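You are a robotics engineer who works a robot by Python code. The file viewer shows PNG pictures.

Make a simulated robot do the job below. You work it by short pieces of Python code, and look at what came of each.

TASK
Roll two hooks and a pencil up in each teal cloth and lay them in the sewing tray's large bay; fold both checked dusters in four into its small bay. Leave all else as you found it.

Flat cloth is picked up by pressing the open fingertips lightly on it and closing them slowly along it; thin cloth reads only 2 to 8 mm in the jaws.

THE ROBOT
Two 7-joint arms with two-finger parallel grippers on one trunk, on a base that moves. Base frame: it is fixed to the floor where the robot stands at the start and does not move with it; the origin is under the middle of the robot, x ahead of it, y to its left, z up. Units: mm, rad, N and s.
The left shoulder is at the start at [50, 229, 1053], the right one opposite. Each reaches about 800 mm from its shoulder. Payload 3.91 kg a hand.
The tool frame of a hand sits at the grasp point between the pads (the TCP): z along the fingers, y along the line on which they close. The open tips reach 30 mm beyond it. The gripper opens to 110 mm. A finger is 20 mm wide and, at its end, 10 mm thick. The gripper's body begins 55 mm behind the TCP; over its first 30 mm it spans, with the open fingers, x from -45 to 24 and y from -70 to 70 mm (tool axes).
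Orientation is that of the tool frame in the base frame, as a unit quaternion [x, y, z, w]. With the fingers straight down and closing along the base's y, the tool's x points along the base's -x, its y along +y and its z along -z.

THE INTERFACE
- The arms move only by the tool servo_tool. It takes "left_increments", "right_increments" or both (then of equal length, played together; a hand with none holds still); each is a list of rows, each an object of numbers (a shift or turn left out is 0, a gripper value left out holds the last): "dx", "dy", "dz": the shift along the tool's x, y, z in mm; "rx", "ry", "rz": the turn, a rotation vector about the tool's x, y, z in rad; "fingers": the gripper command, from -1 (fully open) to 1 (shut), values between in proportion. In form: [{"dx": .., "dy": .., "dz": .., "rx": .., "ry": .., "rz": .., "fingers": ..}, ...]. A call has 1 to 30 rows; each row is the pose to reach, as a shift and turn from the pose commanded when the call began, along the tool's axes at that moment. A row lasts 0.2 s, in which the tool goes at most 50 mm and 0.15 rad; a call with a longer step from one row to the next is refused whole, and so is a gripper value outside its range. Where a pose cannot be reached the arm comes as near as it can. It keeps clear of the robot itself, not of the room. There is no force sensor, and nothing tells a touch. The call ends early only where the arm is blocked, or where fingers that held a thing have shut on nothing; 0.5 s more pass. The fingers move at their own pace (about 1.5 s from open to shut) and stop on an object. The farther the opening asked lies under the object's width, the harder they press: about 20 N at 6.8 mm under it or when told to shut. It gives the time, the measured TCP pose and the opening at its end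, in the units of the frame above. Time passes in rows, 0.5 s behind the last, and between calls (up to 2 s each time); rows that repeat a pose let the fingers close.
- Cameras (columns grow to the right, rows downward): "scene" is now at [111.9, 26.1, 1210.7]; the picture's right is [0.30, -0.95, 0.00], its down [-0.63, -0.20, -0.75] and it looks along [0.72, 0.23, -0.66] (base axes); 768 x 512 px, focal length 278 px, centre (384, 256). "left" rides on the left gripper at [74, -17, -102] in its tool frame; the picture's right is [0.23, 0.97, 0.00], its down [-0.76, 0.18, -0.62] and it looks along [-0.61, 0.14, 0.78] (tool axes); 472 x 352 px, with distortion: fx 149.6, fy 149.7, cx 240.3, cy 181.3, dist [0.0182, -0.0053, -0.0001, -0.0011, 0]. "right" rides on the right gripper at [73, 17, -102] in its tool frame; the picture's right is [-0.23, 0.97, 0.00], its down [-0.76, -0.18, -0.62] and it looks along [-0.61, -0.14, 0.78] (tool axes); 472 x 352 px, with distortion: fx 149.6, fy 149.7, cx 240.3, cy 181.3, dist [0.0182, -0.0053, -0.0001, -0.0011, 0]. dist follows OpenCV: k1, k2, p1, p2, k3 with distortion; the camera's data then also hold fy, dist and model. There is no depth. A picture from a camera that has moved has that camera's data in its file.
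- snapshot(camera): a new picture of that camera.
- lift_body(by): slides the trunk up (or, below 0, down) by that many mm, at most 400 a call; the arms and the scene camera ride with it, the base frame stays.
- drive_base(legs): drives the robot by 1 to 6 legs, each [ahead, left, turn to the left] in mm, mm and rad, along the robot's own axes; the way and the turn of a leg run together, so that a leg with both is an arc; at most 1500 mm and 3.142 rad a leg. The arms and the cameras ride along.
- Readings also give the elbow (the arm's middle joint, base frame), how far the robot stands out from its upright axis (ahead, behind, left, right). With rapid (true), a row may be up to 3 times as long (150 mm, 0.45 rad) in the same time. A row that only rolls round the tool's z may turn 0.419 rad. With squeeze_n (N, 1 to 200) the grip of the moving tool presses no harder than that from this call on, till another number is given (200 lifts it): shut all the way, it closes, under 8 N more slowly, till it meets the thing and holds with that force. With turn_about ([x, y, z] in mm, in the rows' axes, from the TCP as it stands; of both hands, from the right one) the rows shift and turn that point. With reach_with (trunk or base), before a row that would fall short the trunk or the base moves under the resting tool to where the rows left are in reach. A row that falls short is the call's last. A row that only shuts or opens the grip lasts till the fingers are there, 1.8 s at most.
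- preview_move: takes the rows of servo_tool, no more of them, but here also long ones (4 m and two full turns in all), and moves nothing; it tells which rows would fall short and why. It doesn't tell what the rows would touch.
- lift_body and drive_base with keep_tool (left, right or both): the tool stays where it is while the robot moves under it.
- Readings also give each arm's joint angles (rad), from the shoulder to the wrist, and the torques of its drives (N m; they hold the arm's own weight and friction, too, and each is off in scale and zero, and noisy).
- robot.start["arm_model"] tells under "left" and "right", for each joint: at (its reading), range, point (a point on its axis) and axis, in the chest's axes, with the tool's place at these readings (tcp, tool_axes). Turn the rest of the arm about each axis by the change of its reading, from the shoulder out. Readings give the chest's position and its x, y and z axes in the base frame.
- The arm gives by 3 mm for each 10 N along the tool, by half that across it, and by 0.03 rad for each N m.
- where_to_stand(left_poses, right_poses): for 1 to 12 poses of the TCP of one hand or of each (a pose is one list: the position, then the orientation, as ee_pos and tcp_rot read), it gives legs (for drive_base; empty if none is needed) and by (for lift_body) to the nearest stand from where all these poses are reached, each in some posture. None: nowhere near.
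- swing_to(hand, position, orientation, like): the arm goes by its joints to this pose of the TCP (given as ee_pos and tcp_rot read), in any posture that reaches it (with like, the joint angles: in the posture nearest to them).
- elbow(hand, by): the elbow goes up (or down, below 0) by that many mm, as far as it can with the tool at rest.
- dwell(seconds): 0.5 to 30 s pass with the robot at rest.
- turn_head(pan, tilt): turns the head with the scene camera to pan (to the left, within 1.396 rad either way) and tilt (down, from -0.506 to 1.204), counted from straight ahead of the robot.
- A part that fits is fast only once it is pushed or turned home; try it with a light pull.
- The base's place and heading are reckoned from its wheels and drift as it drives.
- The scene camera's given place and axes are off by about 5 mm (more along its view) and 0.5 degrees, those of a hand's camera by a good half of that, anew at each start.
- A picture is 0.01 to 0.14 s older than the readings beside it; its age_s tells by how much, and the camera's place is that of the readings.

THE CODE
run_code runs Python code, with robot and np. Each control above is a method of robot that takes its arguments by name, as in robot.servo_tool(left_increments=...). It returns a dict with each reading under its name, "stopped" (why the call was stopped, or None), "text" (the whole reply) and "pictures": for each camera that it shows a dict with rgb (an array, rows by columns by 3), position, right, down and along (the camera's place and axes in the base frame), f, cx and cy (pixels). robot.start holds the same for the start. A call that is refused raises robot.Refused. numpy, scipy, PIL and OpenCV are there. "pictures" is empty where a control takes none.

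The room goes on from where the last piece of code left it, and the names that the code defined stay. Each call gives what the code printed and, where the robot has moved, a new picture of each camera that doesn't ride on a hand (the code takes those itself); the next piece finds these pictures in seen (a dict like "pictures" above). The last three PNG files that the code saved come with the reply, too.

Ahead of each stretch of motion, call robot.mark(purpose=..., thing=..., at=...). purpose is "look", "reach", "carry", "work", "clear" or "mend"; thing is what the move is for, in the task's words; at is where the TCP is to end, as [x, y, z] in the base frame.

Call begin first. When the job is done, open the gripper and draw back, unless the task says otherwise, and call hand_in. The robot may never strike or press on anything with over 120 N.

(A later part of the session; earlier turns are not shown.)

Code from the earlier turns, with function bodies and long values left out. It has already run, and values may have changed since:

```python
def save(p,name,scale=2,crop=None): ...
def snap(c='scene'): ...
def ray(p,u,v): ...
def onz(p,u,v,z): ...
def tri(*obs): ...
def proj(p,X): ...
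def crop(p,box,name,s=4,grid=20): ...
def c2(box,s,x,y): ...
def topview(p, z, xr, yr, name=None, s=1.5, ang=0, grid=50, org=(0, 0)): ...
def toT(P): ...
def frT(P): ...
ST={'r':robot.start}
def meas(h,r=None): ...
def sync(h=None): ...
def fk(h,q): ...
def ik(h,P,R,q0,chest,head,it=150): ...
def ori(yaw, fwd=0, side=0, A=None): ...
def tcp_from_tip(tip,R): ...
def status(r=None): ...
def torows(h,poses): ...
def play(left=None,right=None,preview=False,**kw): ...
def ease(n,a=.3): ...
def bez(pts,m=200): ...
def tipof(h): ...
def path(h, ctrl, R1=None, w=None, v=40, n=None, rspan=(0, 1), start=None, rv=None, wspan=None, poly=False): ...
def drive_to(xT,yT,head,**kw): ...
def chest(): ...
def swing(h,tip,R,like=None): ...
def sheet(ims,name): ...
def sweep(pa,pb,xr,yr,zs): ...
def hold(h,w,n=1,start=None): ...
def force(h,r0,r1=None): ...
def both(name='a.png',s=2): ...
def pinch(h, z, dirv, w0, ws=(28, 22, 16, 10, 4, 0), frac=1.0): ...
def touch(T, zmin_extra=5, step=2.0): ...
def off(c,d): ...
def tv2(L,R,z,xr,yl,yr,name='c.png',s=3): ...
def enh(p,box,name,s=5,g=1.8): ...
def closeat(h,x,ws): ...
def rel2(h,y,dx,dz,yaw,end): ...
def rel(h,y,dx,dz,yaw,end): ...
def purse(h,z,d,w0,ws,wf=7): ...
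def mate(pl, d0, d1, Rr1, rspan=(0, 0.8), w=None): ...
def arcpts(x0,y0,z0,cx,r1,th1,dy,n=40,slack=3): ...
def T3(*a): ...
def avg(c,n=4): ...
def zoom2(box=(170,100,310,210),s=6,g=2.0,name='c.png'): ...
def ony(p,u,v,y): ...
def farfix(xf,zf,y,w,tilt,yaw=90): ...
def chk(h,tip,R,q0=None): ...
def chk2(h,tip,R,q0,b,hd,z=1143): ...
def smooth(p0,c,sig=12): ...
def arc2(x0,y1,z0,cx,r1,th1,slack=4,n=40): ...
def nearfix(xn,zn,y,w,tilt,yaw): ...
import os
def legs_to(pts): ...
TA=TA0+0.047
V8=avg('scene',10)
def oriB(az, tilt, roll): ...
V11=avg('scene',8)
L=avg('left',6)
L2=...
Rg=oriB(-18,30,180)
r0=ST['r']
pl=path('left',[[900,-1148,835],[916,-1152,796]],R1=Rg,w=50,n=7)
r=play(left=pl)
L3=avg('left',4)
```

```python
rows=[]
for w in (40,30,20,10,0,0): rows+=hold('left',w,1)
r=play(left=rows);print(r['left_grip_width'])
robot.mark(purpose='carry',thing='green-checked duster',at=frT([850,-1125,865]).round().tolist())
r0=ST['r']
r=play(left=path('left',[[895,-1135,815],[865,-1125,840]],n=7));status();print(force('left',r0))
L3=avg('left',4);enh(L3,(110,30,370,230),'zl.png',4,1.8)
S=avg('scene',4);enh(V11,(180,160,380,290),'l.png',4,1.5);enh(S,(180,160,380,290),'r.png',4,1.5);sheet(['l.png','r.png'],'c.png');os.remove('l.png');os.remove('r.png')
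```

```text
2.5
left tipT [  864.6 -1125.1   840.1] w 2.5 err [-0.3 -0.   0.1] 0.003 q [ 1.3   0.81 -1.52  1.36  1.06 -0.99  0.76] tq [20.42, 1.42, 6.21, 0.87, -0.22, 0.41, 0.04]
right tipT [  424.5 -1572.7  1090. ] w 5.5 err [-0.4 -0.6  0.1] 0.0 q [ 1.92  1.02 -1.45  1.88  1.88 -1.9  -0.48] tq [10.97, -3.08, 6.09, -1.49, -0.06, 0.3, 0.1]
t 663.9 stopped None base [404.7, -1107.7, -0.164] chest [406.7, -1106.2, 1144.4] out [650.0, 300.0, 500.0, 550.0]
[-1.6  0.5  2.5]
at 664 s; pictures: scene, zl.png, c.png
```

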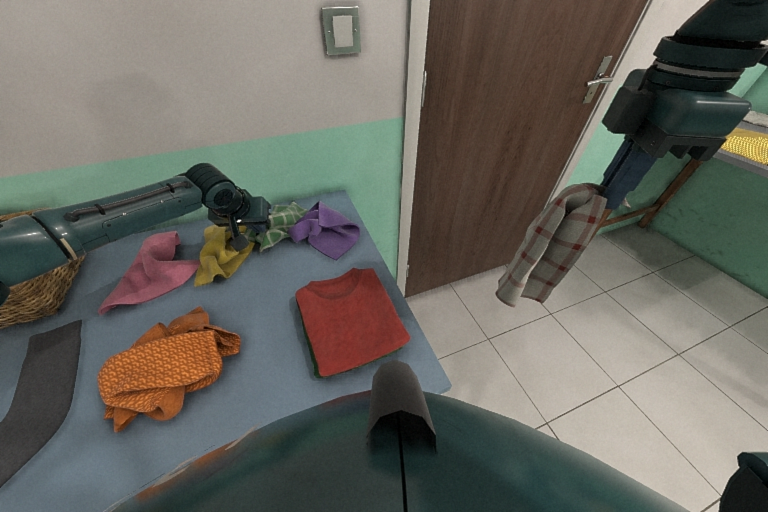

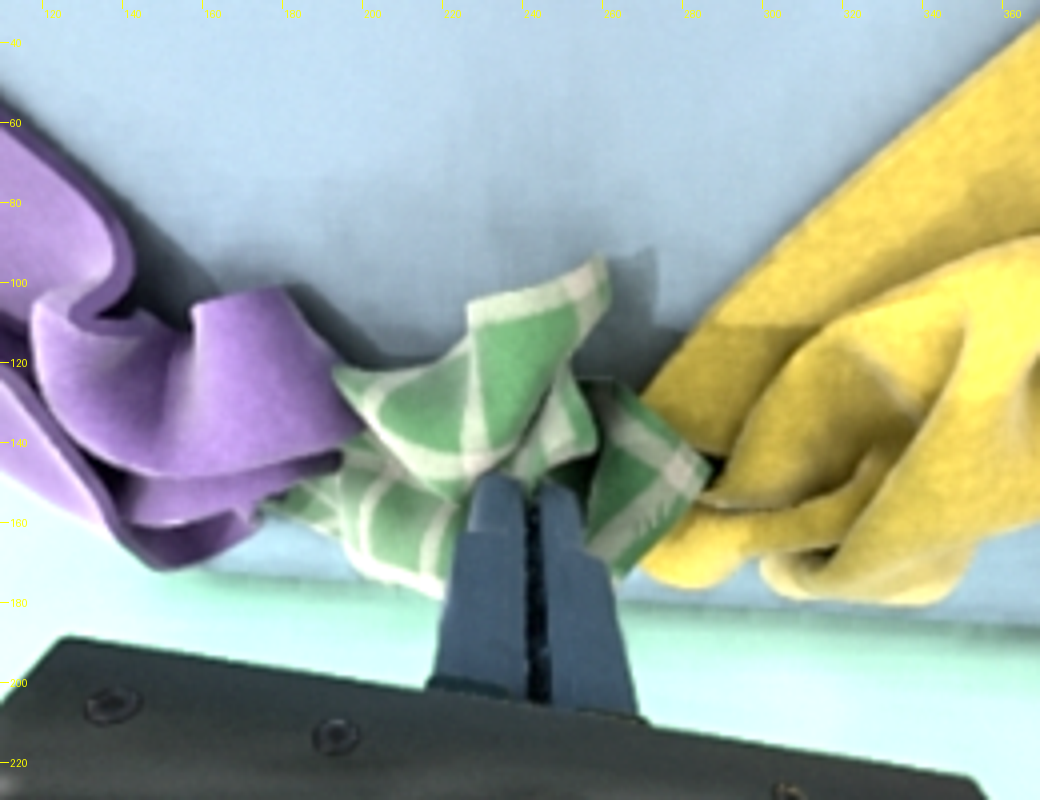

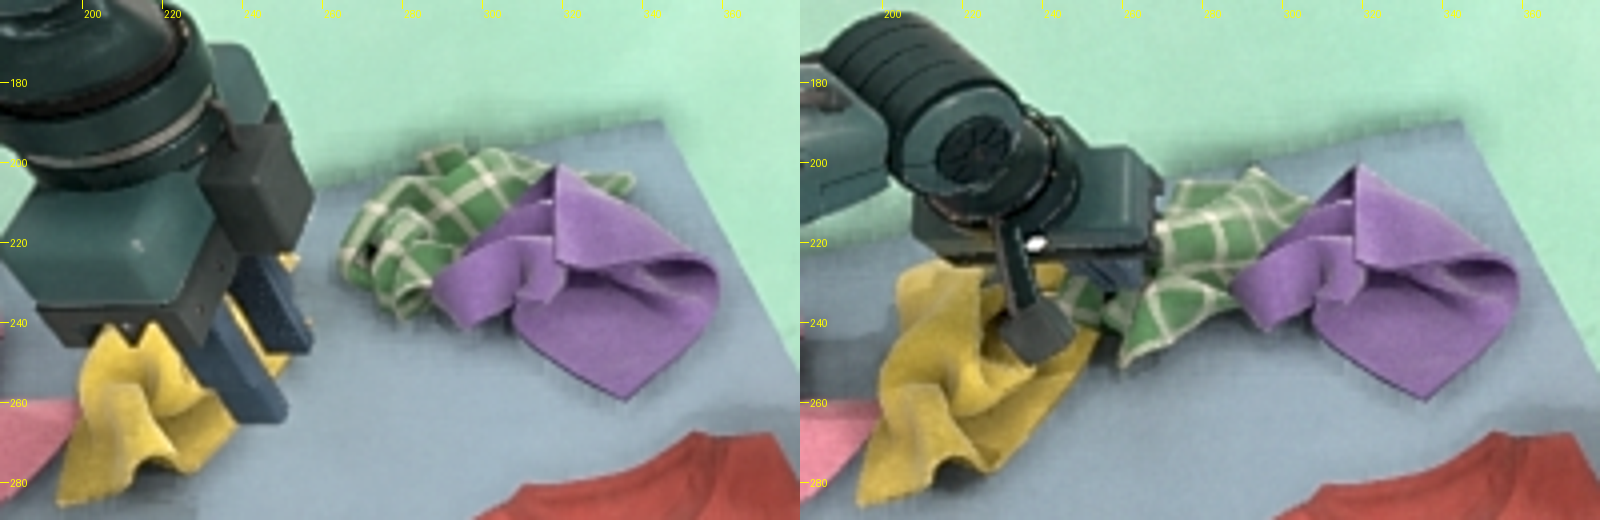

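```python
robot.mark(purpose='carry',thing='green-checked duster',at=frT([660,-1120,1110]).round().tolist())
pl=path('left',[[800,-1115,900],[760,-1120,1040],[660,-1120,1080]],R1=oriB(-22,5,150),n=16,rspan=(.2,1))
r=play(left=pl,preview=True)
if 'every row' in r['text']:
    r=play(left=pl);status()
    S=avg('scene',4);save(S,'s.png',2);L,R=both('b.png')
```

```text
every row is in reach
left tipT [  660.1 -1120.7  1079.7] w 2.5 err [ 0.2 -0.9 -0.3] 0.004 q [ 1.83  0.89 -1.4   1.79  1.74 -1.84  0.42] tq [15.4, -2.45, 6.11, -1.4, -0.01, -0.06, 0.15]
right tipT [  424.5 -1572.7  1090. ] w 5.5 err [-0.4 -0.6  0.1] 0.0 q [ 1.92  1.02 -1.45  1.88  1.88 -1.9  -0.48] tq [11.0, -3.05, 6.02, -1.48, -0.03, 0.33, 0.09]
t 667.6 stopped None base [404.7, -1107.7, -0.164] chest [407.1, -1106.4, 1143.5] out [490.0, 300.0, 520.0, 550.0]
at 669 s; pictures: scene, s.png, b.png
```

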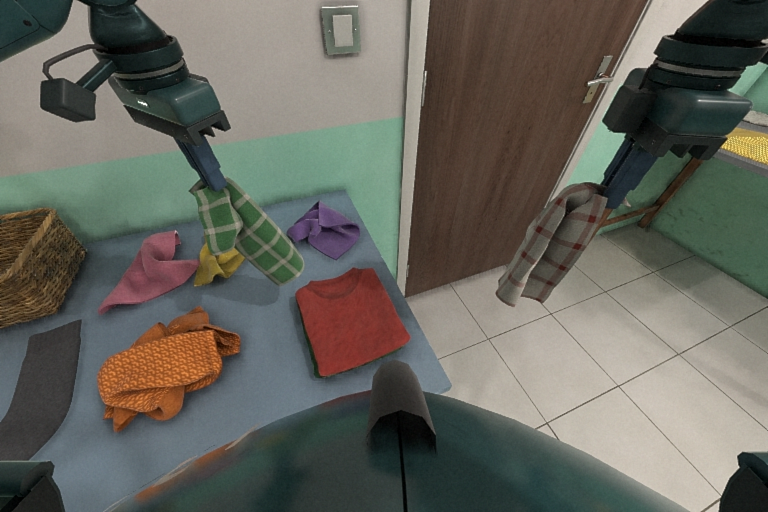

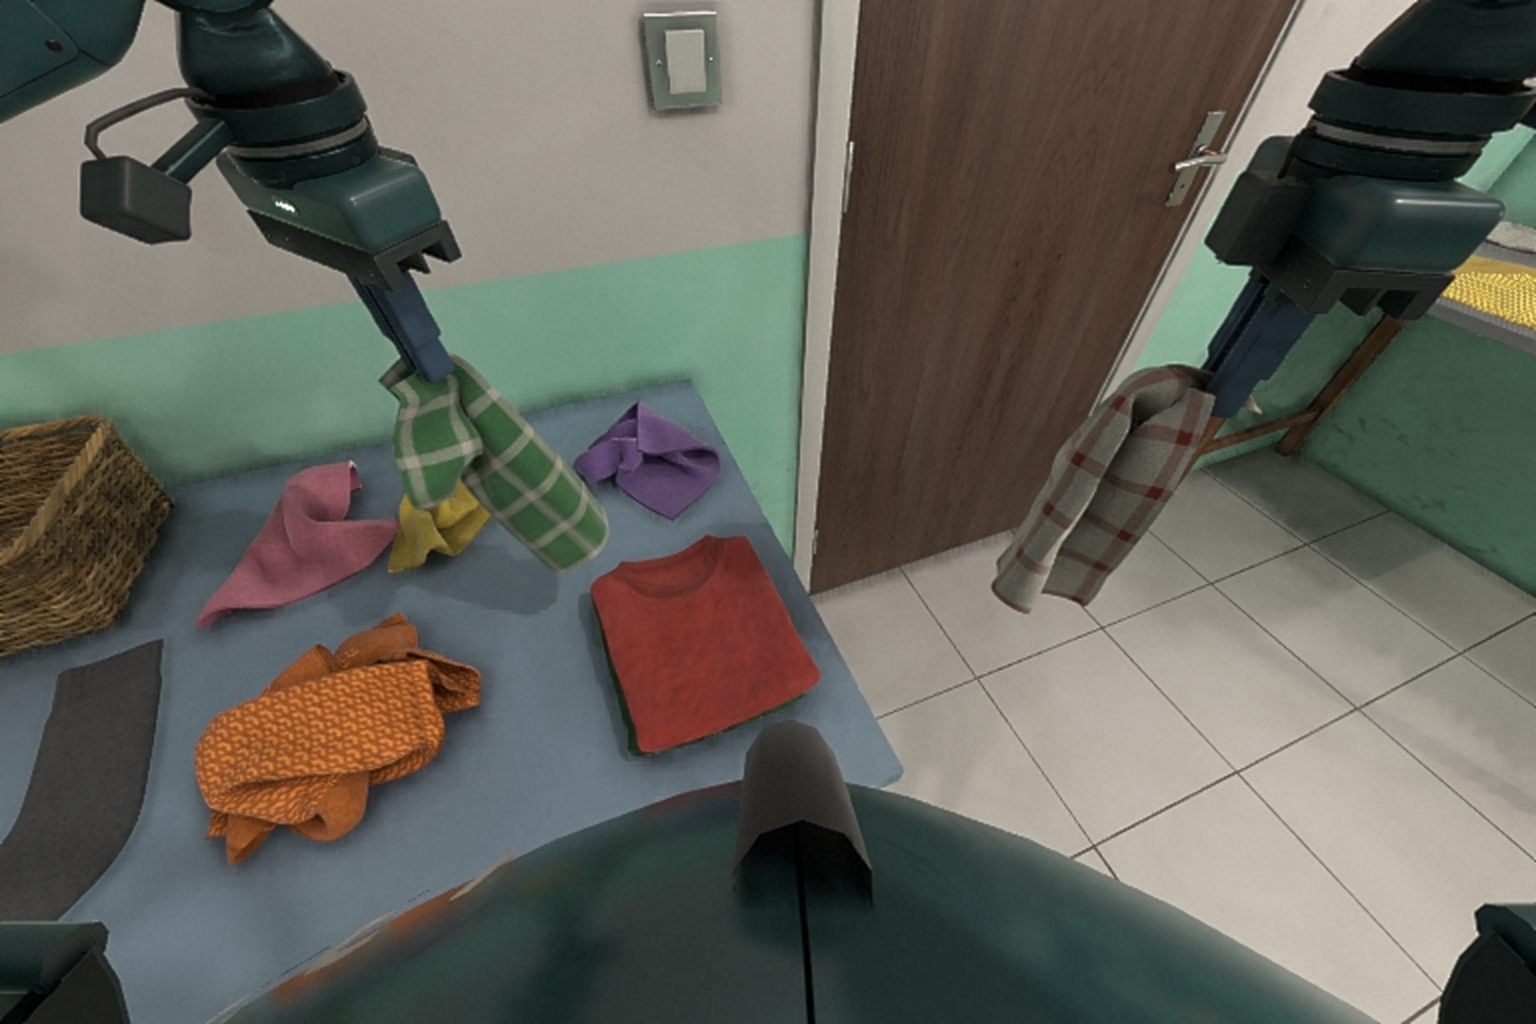

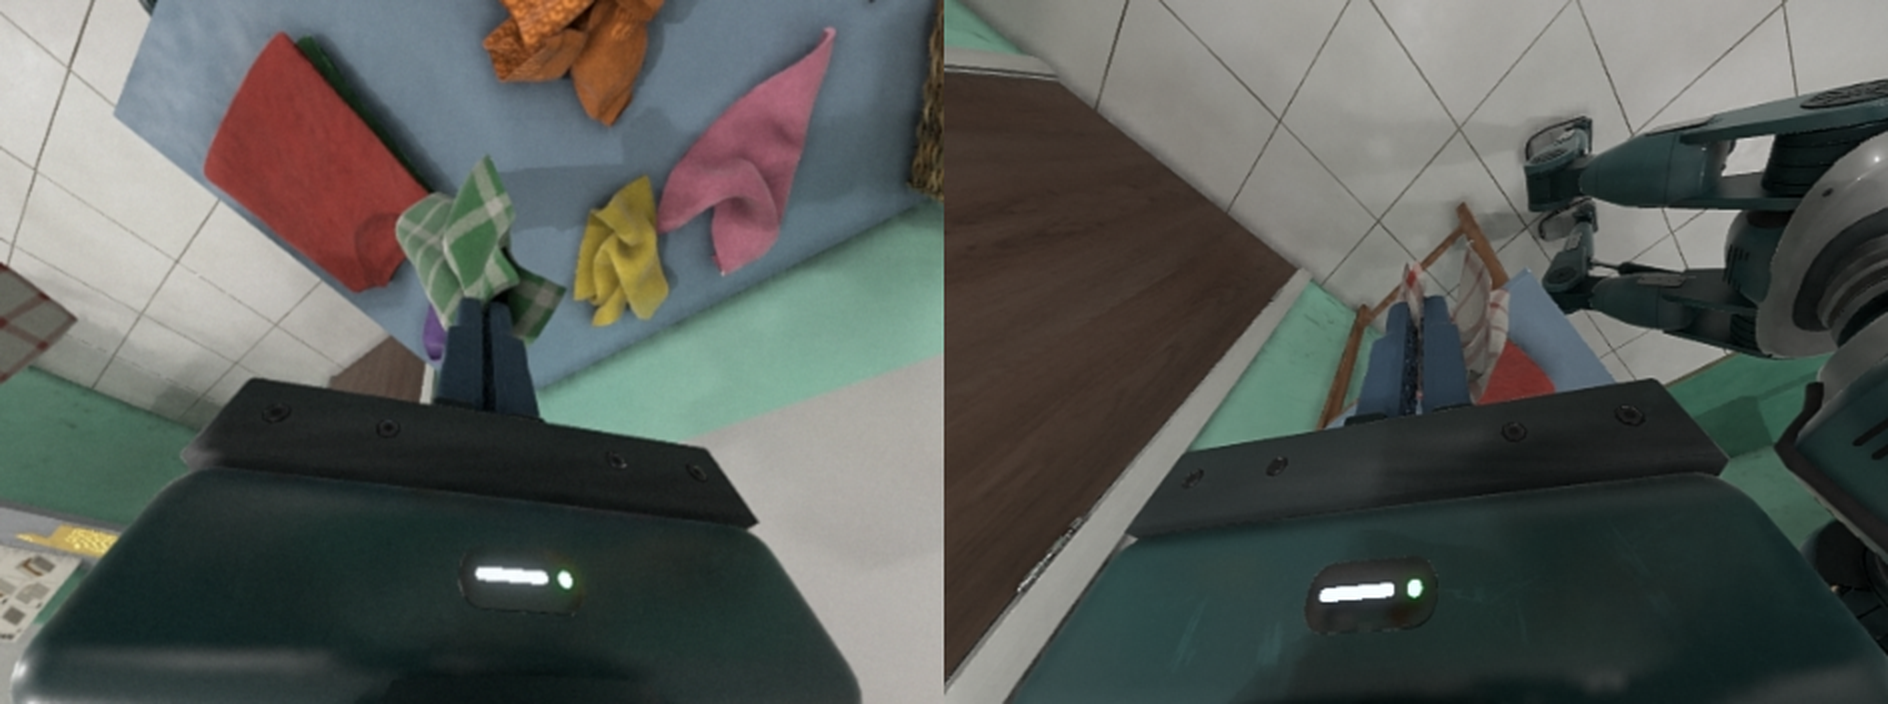

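```python
for nm,(u,v),z in [('work FR (468,-265)',(219/2,813/2),786),('tray NR bottom (820,130)',(108/2,501/2),786),('tray FR top',(222/2,370/2),825)]:
    print(nm,toT(onz(V8,u,v,z)).round())
enh(V11,(80,160,380,440),'l.png',3,1.4);enh(S,(80,160,380,440),'r.png',3,1.4);sheet(['l.png','r.png'],'c.png');os.remove('l.png');os.remove('r.png')
robot.mark(purpose='carry',thing='both checked dusters',at=frT([520,380,1110]).round().tolist())
lg=legs_to([(0,-1020,0),(20,150,0)]);print(lg)
r=robot.drive_base(legs=lg);ST['r']=r;sync();status()
V12=avg('scene',8);save(V12,'s.png',2)
```

```text
work FR (468,-265) [ 415. -318.  786.]
tray NR bottom (820,130) [788.  80. 786.]
tray FR top [1040.   76.  825.]
[[-178.509630408624, 118.46840093280275, 0.38539999999999974], [19.99999999999968, 1170.0, 4.440892098500626e-16]]
left tipT [ 472.7  424.8 1079.9] w 2.5 err [0. 0. 0.] 0.0 q [ 1.83  0.89 -1.4   1.79  1.75 -1.85  0.42] tq [16.07, -1.81, 5.61, -1.62, -0.03, 0.02, 0.06]
right tipT [ 429.   -83.4 1089.7] w 5.2 err [0. 0. 0.] 0.0 q [ 1.92  1.02 -1.45  1.88  1.88 -1.9  -0.48] tq [10.59, -3.61, 5.59, -1.56, -0.09, 0.18, 0.03]
t 680.9 stopped None base [-20.3, 184.3, 0.224] chest [-17.1, 186.6, 1143.5] out [490.0, 300.0, 520.0, 550.0]
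at 682 s; pictures: scene, c.png, s.png
```

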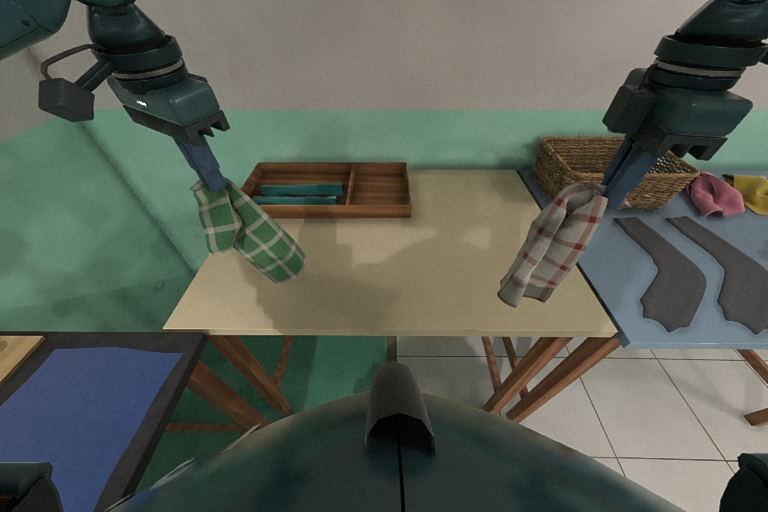

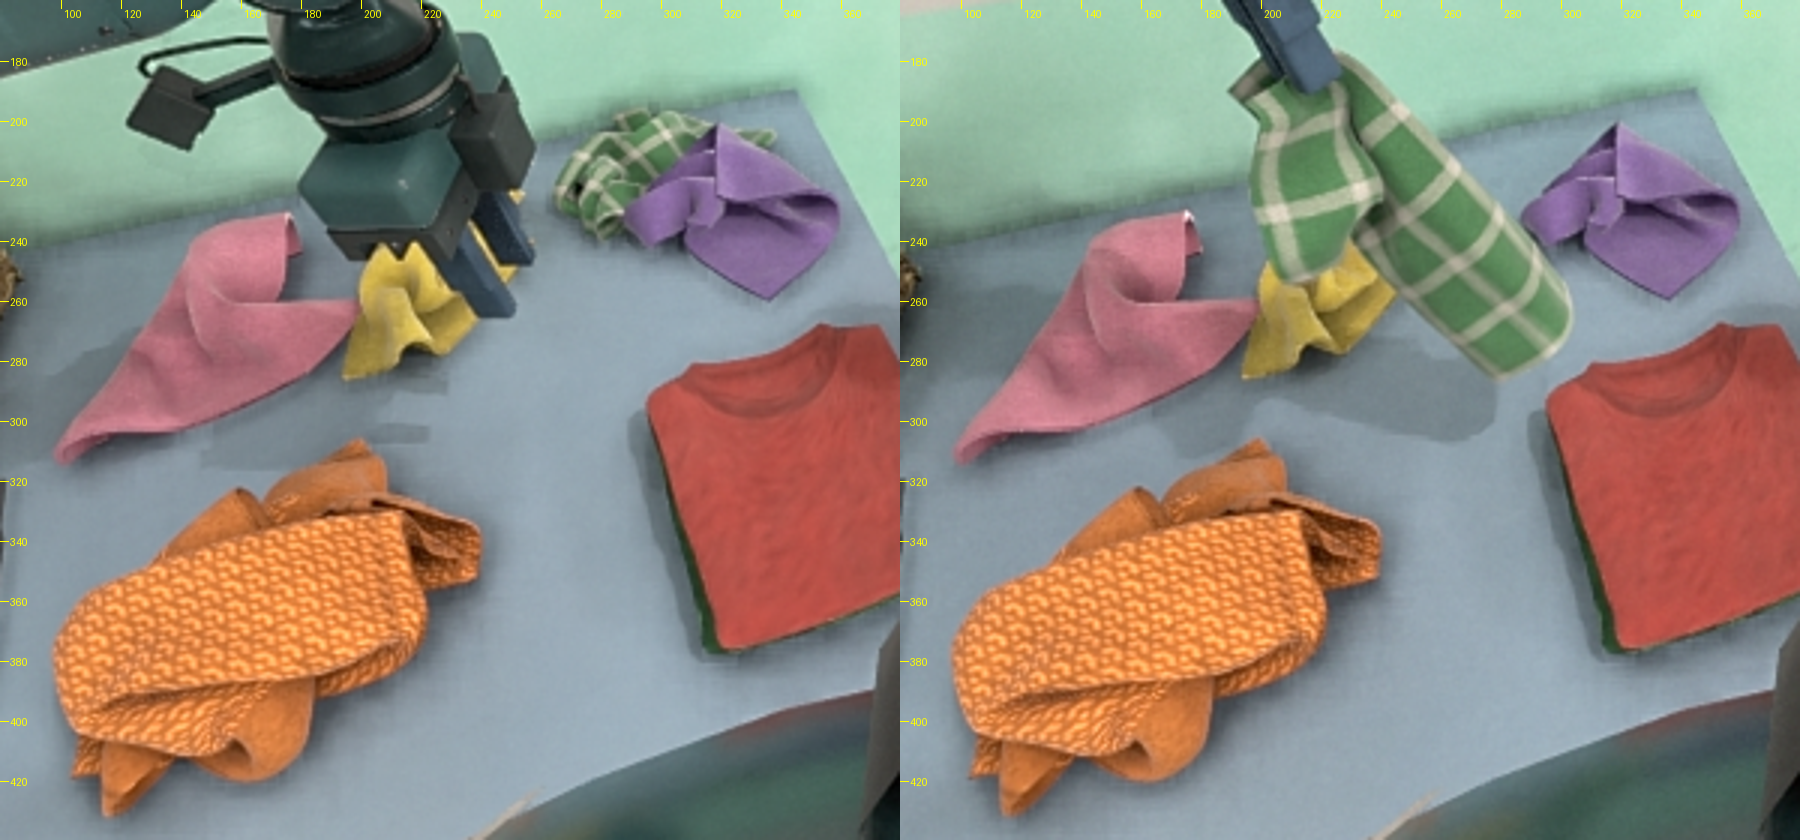

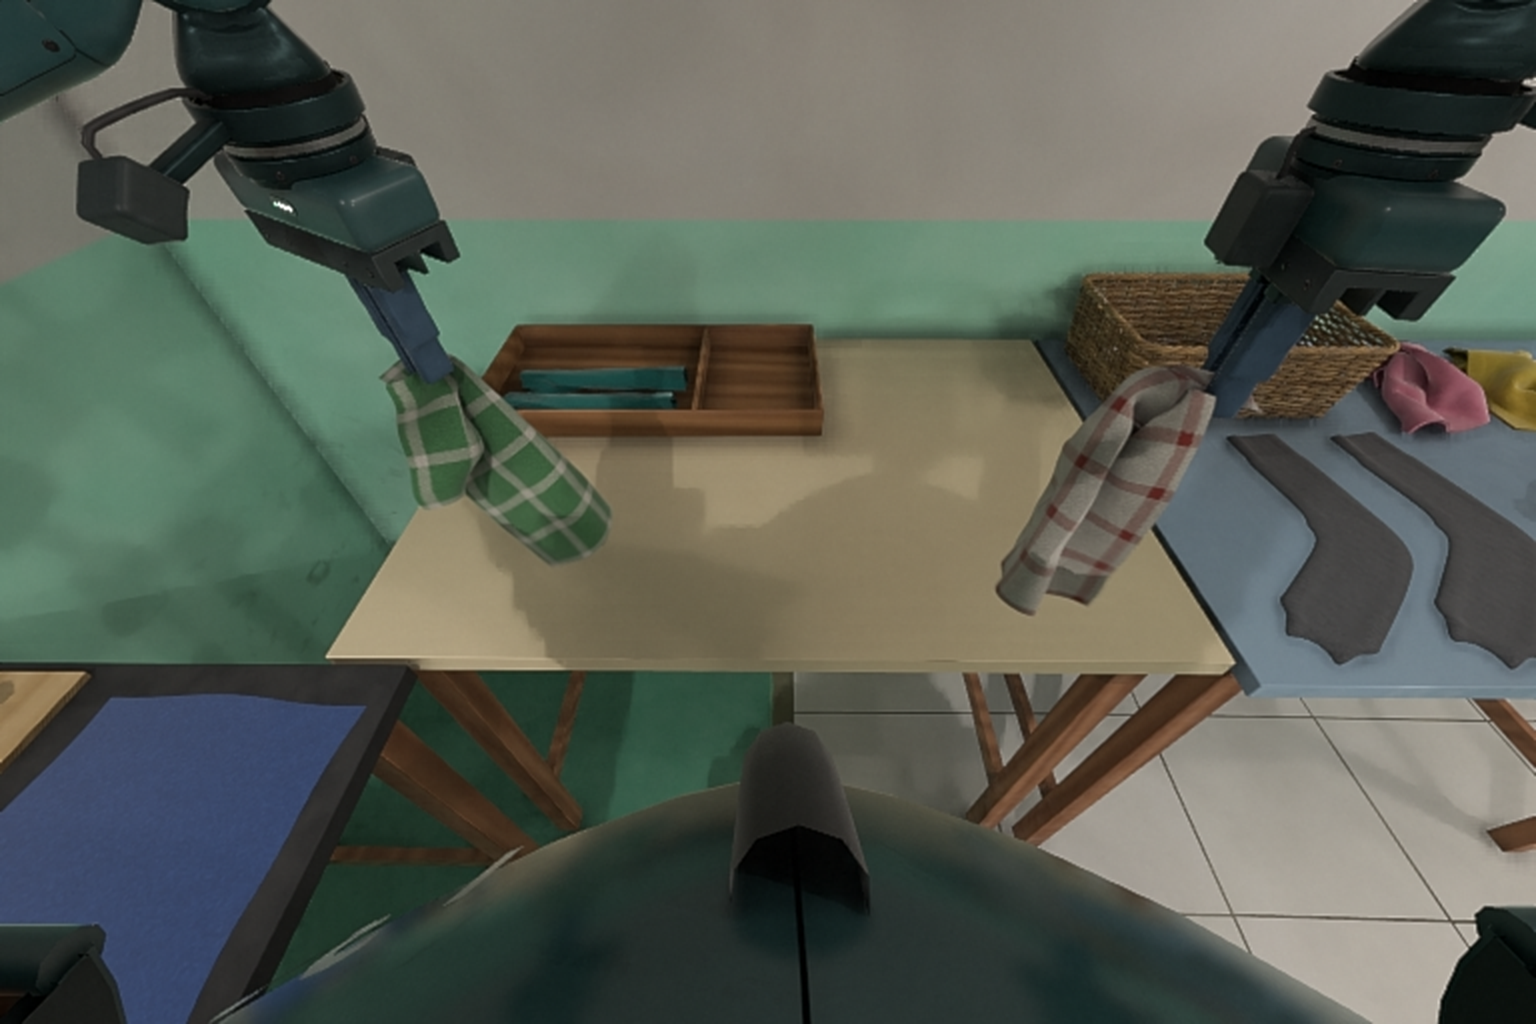

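```python
for nm,(u,v),z in [('FL',(327/2,657/2),786),('FR',(1233/2,665/2),786),('BR',(1032/2,340/2),786),('tray NR top',(823/2,411/2),825),('tray NR bot',(822/2,435/2),786),('tray FR top',(814/2,325/2),825),('tray FL top',(515/2,325/2),825),('div near',(694/2,409/2),820),('div far',(706/2,327/2),820)]:
    print(nm,toT(onz(V12,u,v,z)).round())
print('base',toT(np.r_[ST['r']['robot x, y, heading'][:2],0]).round())
enh(V12,(175,160,325,310),'l.png',6,1.8);enh(V12,(485,165,635,315),'r.png',6,1.8);sheet(['l.png','r.png'],'c.png');os.remove('l.png');os.remove('r.png')
L=avg('left',6);R=avg('right',6);enh(L,(180,60,300,190),'l.png',6,1.8);enh(R,(190,90,310,220),'r.png',6,1.8);sheet(['l.png','r.png'],'b.png');os.remove('l.png');os.remove('r.png')
```

```text
FL [422. 636. 786.]
FR [ 419. -280.  786.]
BR [1071. -290.  786.]
tray NR top [795. 111. 825.]
tray NR bot [789. 110. 786.]
tray FR top [1049.  111.  825.]
tray FL top [1046.  633.  825.]
div near [805. 297. 820.]
div far [1050.  300.  820.]
base [ 21. 184.   0.]
at 682 s; pictures: c.png, b.png
```

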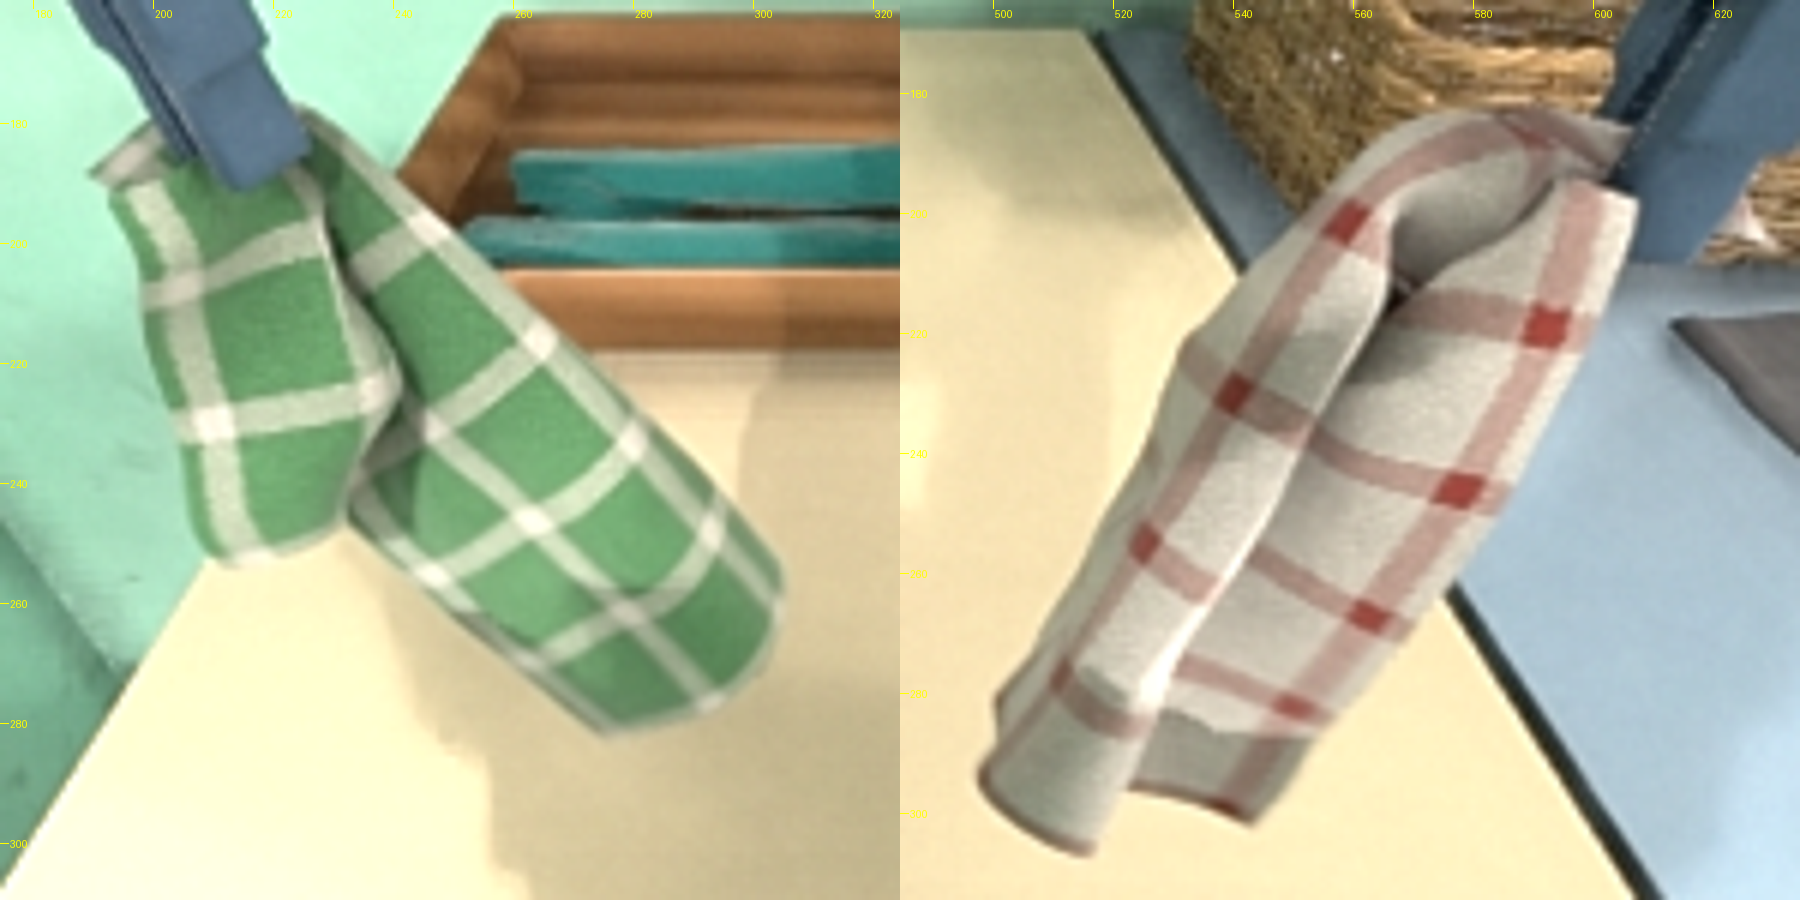

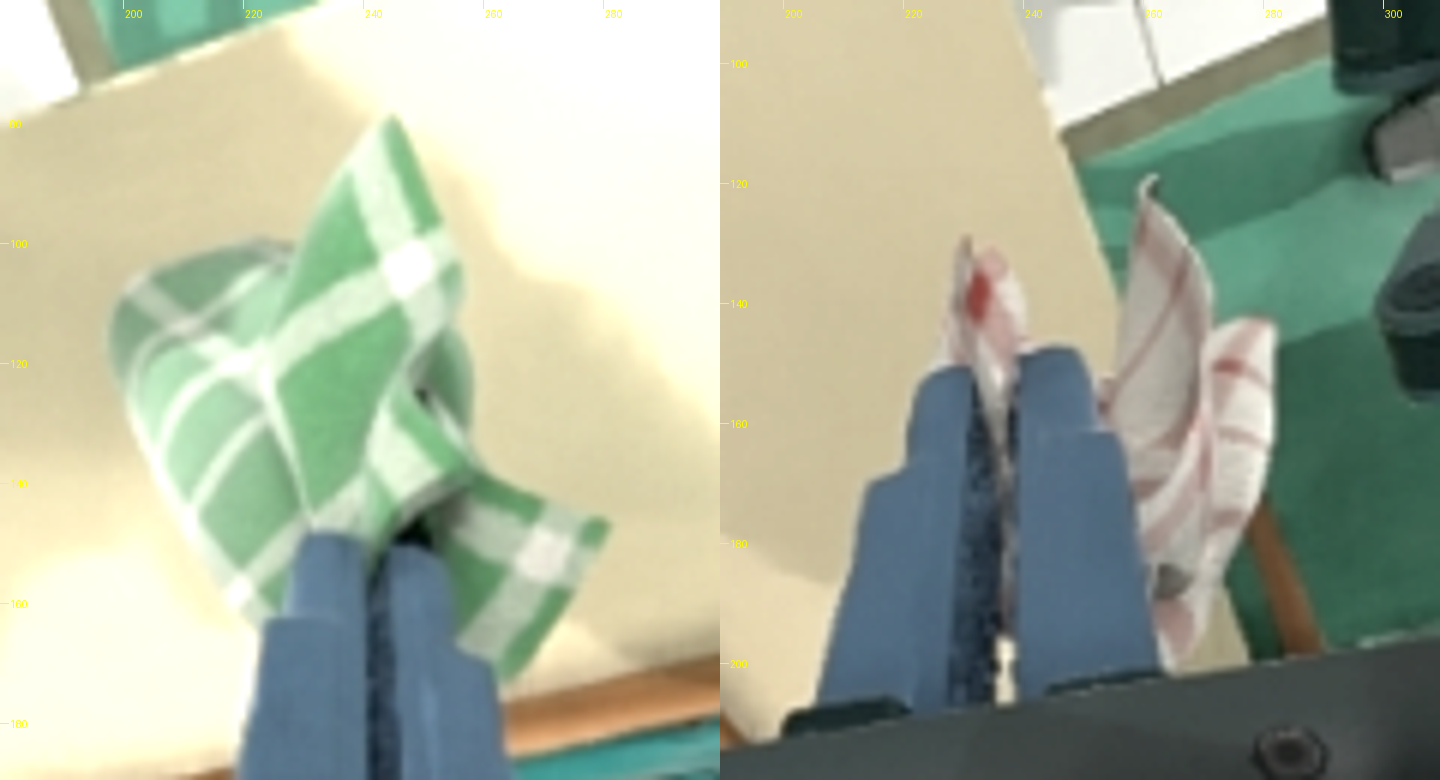

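```python
for nm,a,b,c in [('red low corner',(543.5,302),(261,119),R),('red tube',(516,307),(281,143),R),('green c1',(210,253),(245,79),L),('green low',(276,282),(222,99),L),('green sq',(210,230),(247,104),L)]:
    x,e=tri((V12,)+a,(c,)+b);print(nm,toT(x).round(),e)
robot.mark(purpose='carry',thing='both checked dusters',at=frT([650,436,1110]).round().tolist())
r=drive_to(198,190,0);status();print('base',toT(np.r_[ST['r']['robot x, y, heading'][:2],0]).round())
V13=avg('scene',8)
for nm,(u,v),z in []: pass
save(V13,'s.png',2)
```

```text
red low corner [394. -63. 930.] [2.9, 2.9]
red tube [373.  -9. 945.] [1.6, 1.6]
green c1 [ 424.  445. 1003.] [1.2, 1.2]
green low [463. 394. 883.] [3.3, 3.3]
green sq [ 442.  441. 1032.] [1.8, 1.8]
left tipT [ 647.5  430.5 1079.9] w 2.5 err [0. 0. 0.] 0.0 q [ 1.83  0.89 -1.4   1.79  1.75 -1.85  0.42] tq [15.64, -1.18, 5.43, -1.51, -0.06, 0.08, 0.09]
right tipT [ 603.8  -77.6 1089.6] w 5.5 err [0. 0. 0.] 0.0 q [ 1.92  1.02 -1.45  1.88  1.88 -1.9  -0.48] tq [10.6, -3.35, 5.64, -2.03, 0.0, 0.2, 0.01]
t 684.2 stopped None base [152.5, 230.0, 0.225] chest [152.2, 231.1, 1143.3] out [490.0, 300.0, 520.0, 550.0]
base [199. 191.   0.]
at 685 s; pictures: scene, s.png
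```

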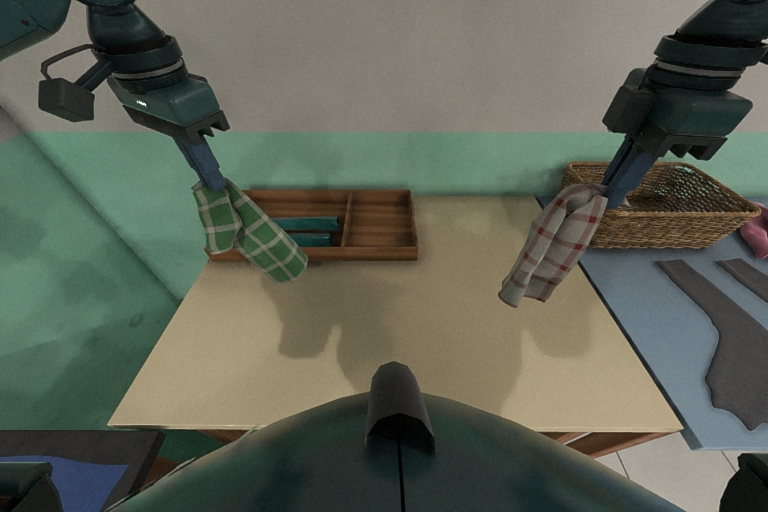

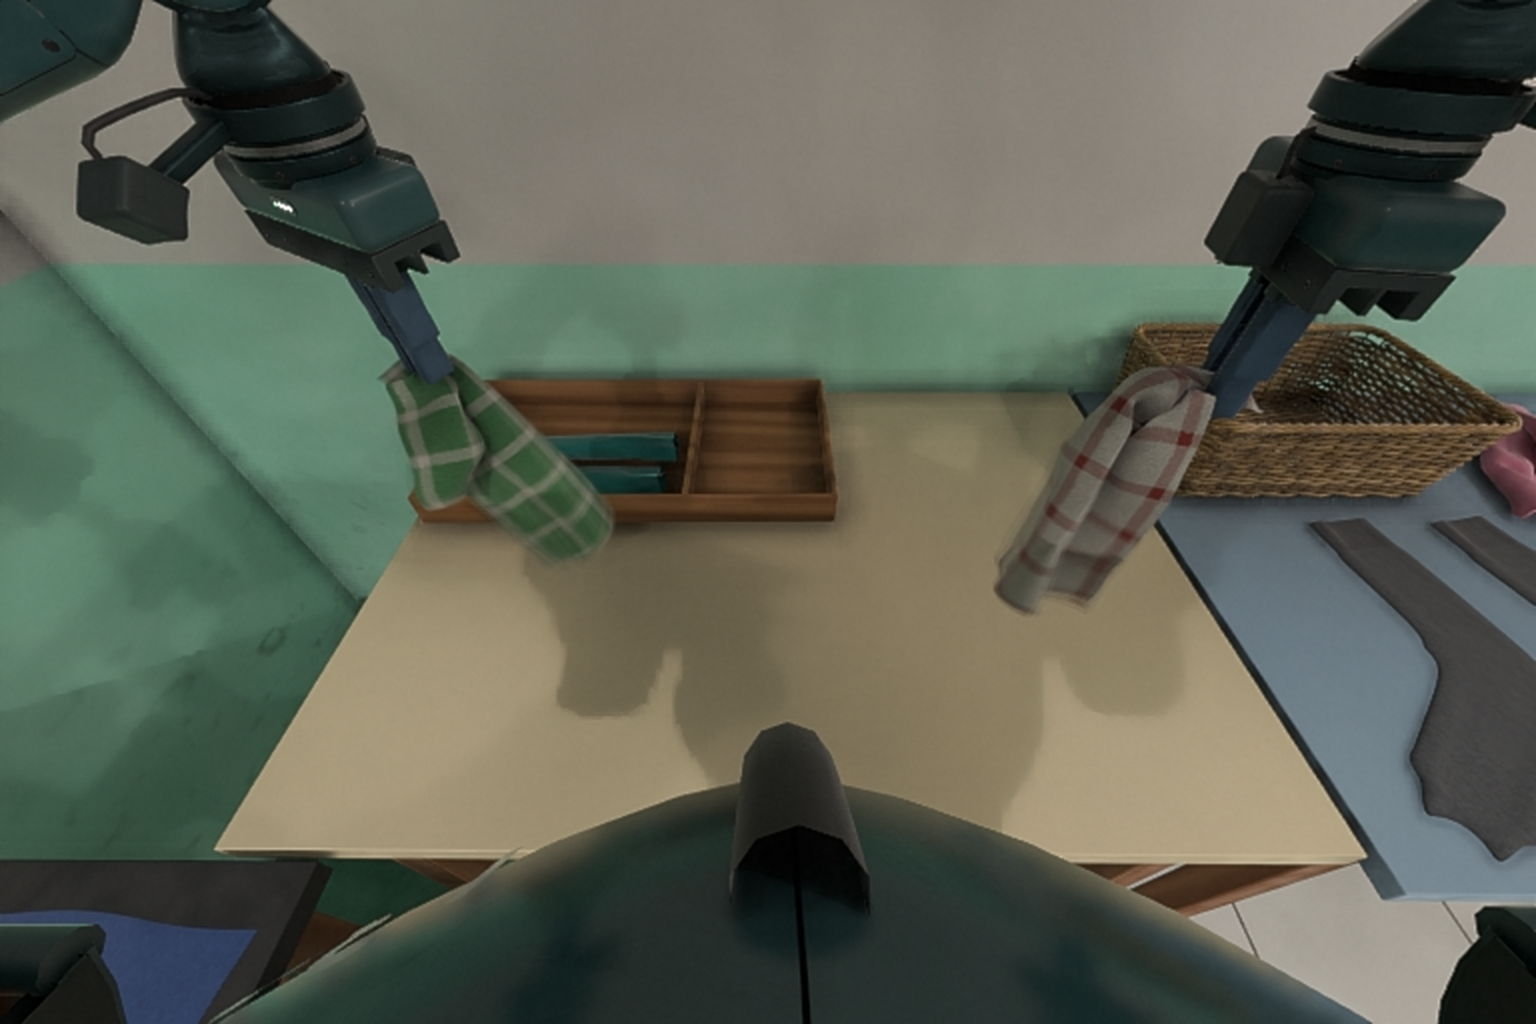

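```python
robot.mark(purpose='carry',thing='both checked dusters (onto the table to spread)',at=frT([640,40,836]).round().tolist())
pl=path('left',[[700,460,1075],[745,478,1040],[715,478,1000]],R1=ori(225,0),n=16)
pl+=path('left',[[560,478,858]],start=pl[-1],n=14)
pr=path('right',[[630,130,1085],[640,300,1040],[640,245,975]],R1=ori(-95,0),n=16)
pr+=path('right',[[640,45,806]],start=pr[-1],n=14)
r=play(left=pl,right=pr,preview=True)
if 'every row' in r['text']:
    r=play(left=pl,right=pr);status()
    S=avg('scene',4);enh(S,(120,220,560,420),'s.png',3.5,1.4);L,R=both('b.png')
```

```text
every row is in reach
left tipT [560.7 478.6 858. ] w 2.5 err [0.7 0.6 0. ] 0.006 q [ 1.43  1.23 -1.65  2.16  1.41 -1.42  1.72] tq [12.13, 0.76, 5.34, 0.83, 0.05, 0.04, 0.05]
right tipT [640.9  45.1 805.9] w 5.2 err [ 0.7  0.1 -0.1] 0.006 q [ 1.48  0.66 -1.83  1.78  1.42 -1.28 -0.32] tq [12.54, 0.02, 6.2, 0.7, -0.13, 0.32, 0.03]
t 691.7 stopped None base [153.0, 230.2, 0.225] chest [152.5, 231.2, 1143.1] out [500.0, 300.0, 580.0, 470.0]
Traceback (most recent call last):
  File "code251", line 9, in <module>
    S=avg('scene',4);enh(S,(120,220,560,420),'s.png',3.5,1.4);L,R=both('b.png')
                     ~~~^^^^^^^^^^^^^^^^^^^^^^^^^^^^^^^^^^^^^
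  File "code47", line 5, in enh
    q=dict(p);q['rgb']=np.clip(255*(p['rgb']/255.*g)**0.9,0,255).astype(np.uint8);crop(q,box,name,s)
                                                                                  ~~~~^^^^^^^^^^^^^^
  File "code5", line 30, in crop
    im=Image.fromarray(p['rgb']).crop(box); im=im.resize((im.width*s,im.height*s),Image.BICUBIC)
                                               ~~~~~~~~~^^^^^^^^^^^^^^^^^^^^^^^^^^^^^^^^^^^^^^^^
TypeError: 'float' object cannot be interpreted as an integer
at 692 s; pictures: scene
```

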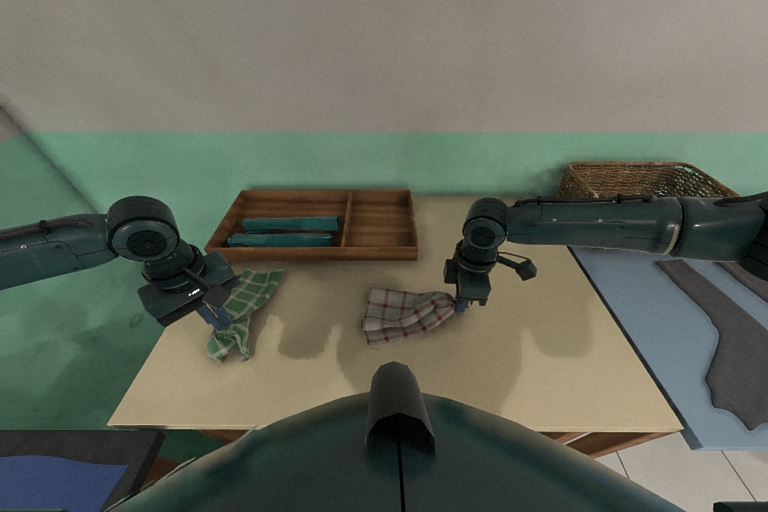

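```python
S=avg('scene',6);enh(S,(180,250,500,380),'s.png',5,1.6);L,R=zoom2((150,70,330,220),5,1.6,'c.png')
```

```text
at 692 s; pictures: s.png, c.png
```

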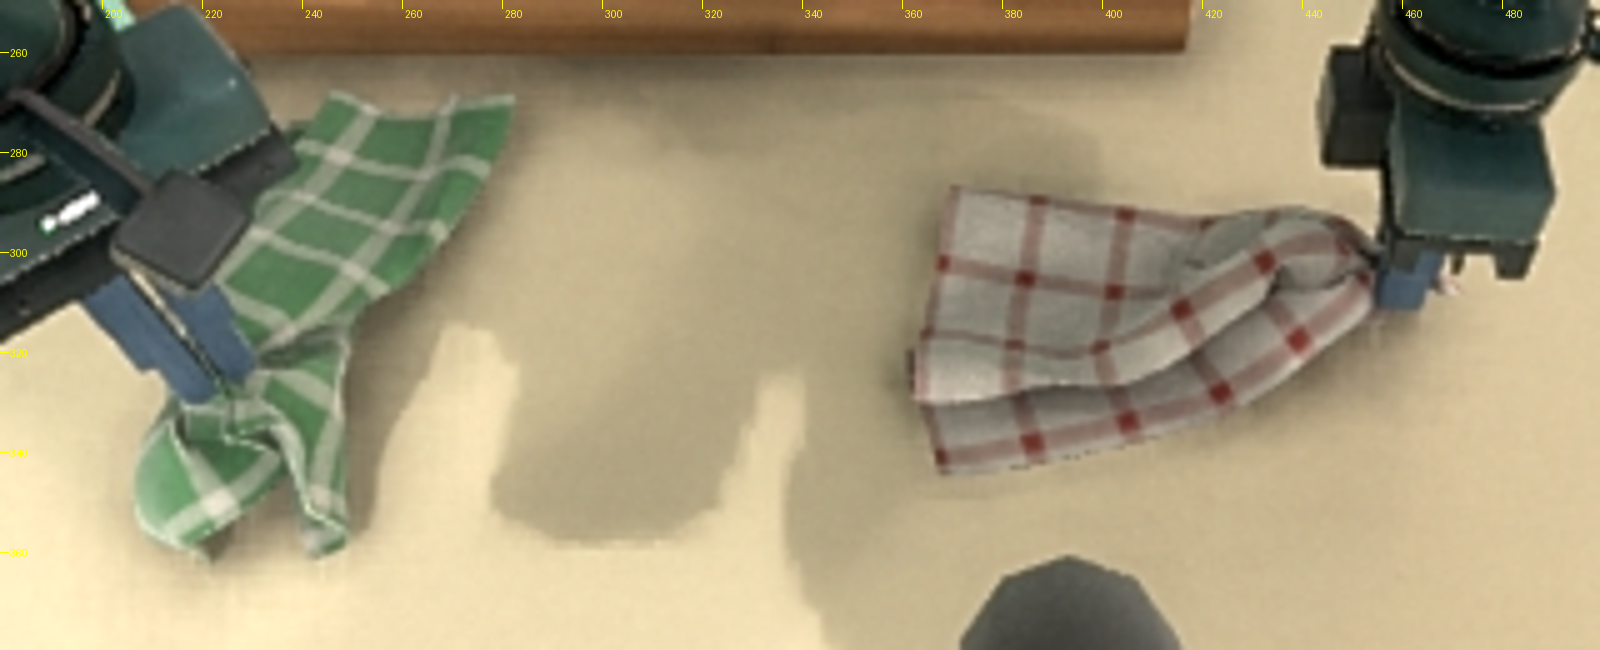

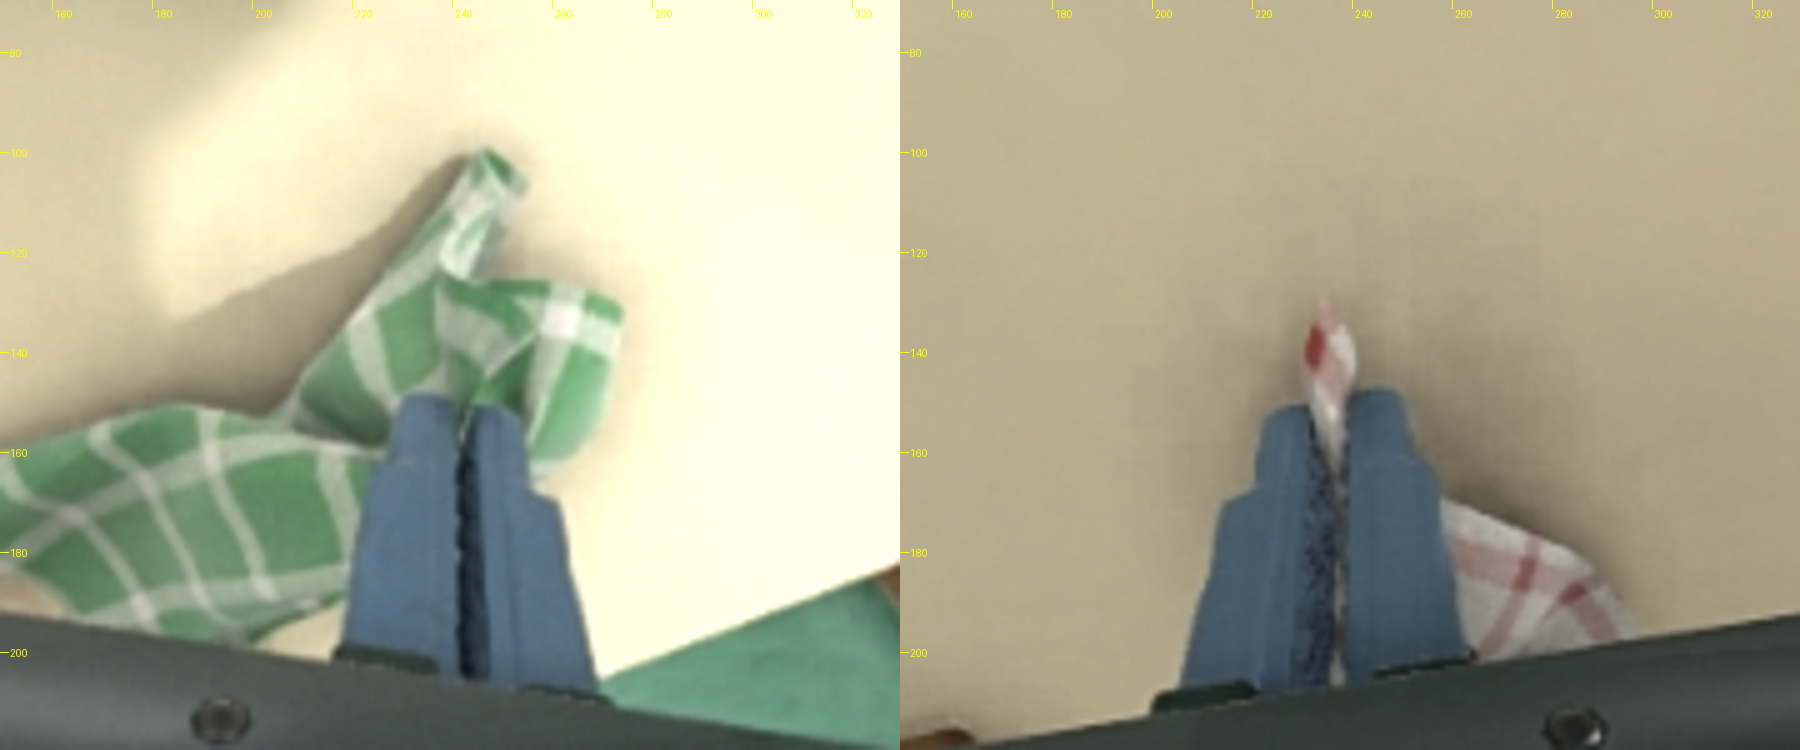

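```python
robot.mark(purpose='clear',thing='both checked dusters',at=frT([620,20,910]).round().tolist())
pl=path('left',[[556,478,835]],n=3)
pl+=path('left',[[556,478,837]],start=pl[-1],w=30,n=3)
pl+=path('left',[[556,478,920],[600,380,905]],start=pl[-1],R1=ori(150,0),n=14,rspan=(.2,1))
pr=path('right',[[640,42,800]],n=3)
pr+=path('right',[[640,40,801]],start=pr[-1],w=50,n=3)
pr+=path('right',[[640,25,860],[620,20,890]],start=pr[-1],w=50,n=8)
r=play(left=pl,right=pr);status()
S=avg('scene',6);topview(S,789,(430,800),(-60,640),'t.png',2.2,ang=TA,grid=50);L,R=zoom2((120,30,360,220),4,1.6,'c.png')
```

```text
left tipT [600.7 379.7 904.8] w 30.5 err [ 0.6 -0.3 -0.2] 0.002 q [ 1.54  0.87 -1.6   2.03  1.53 -1.53  0.64] tq [14.81, 0.11, 6.08, 0.51, -0.03, 0.03, 0.21]
right tipT [620.4  20.4 890.4] w 50.0 err [0.2 0.4 0.4] 0.006 q [ 1.64  0.79 -1.77  1.95  1.56 -1.42 -0.32] tq [12.63, -0.85, 6.13, -0.32, -0.04, 0.25, 0.05]
t 697.0 stopped None base [153.0, 230.1, 0.225] chest [152.4, 231.0, 1144.3] out [480.0, 300.0, 510.0, 500.0]
at 697 s; pictures: scene, t.png, c.png
```

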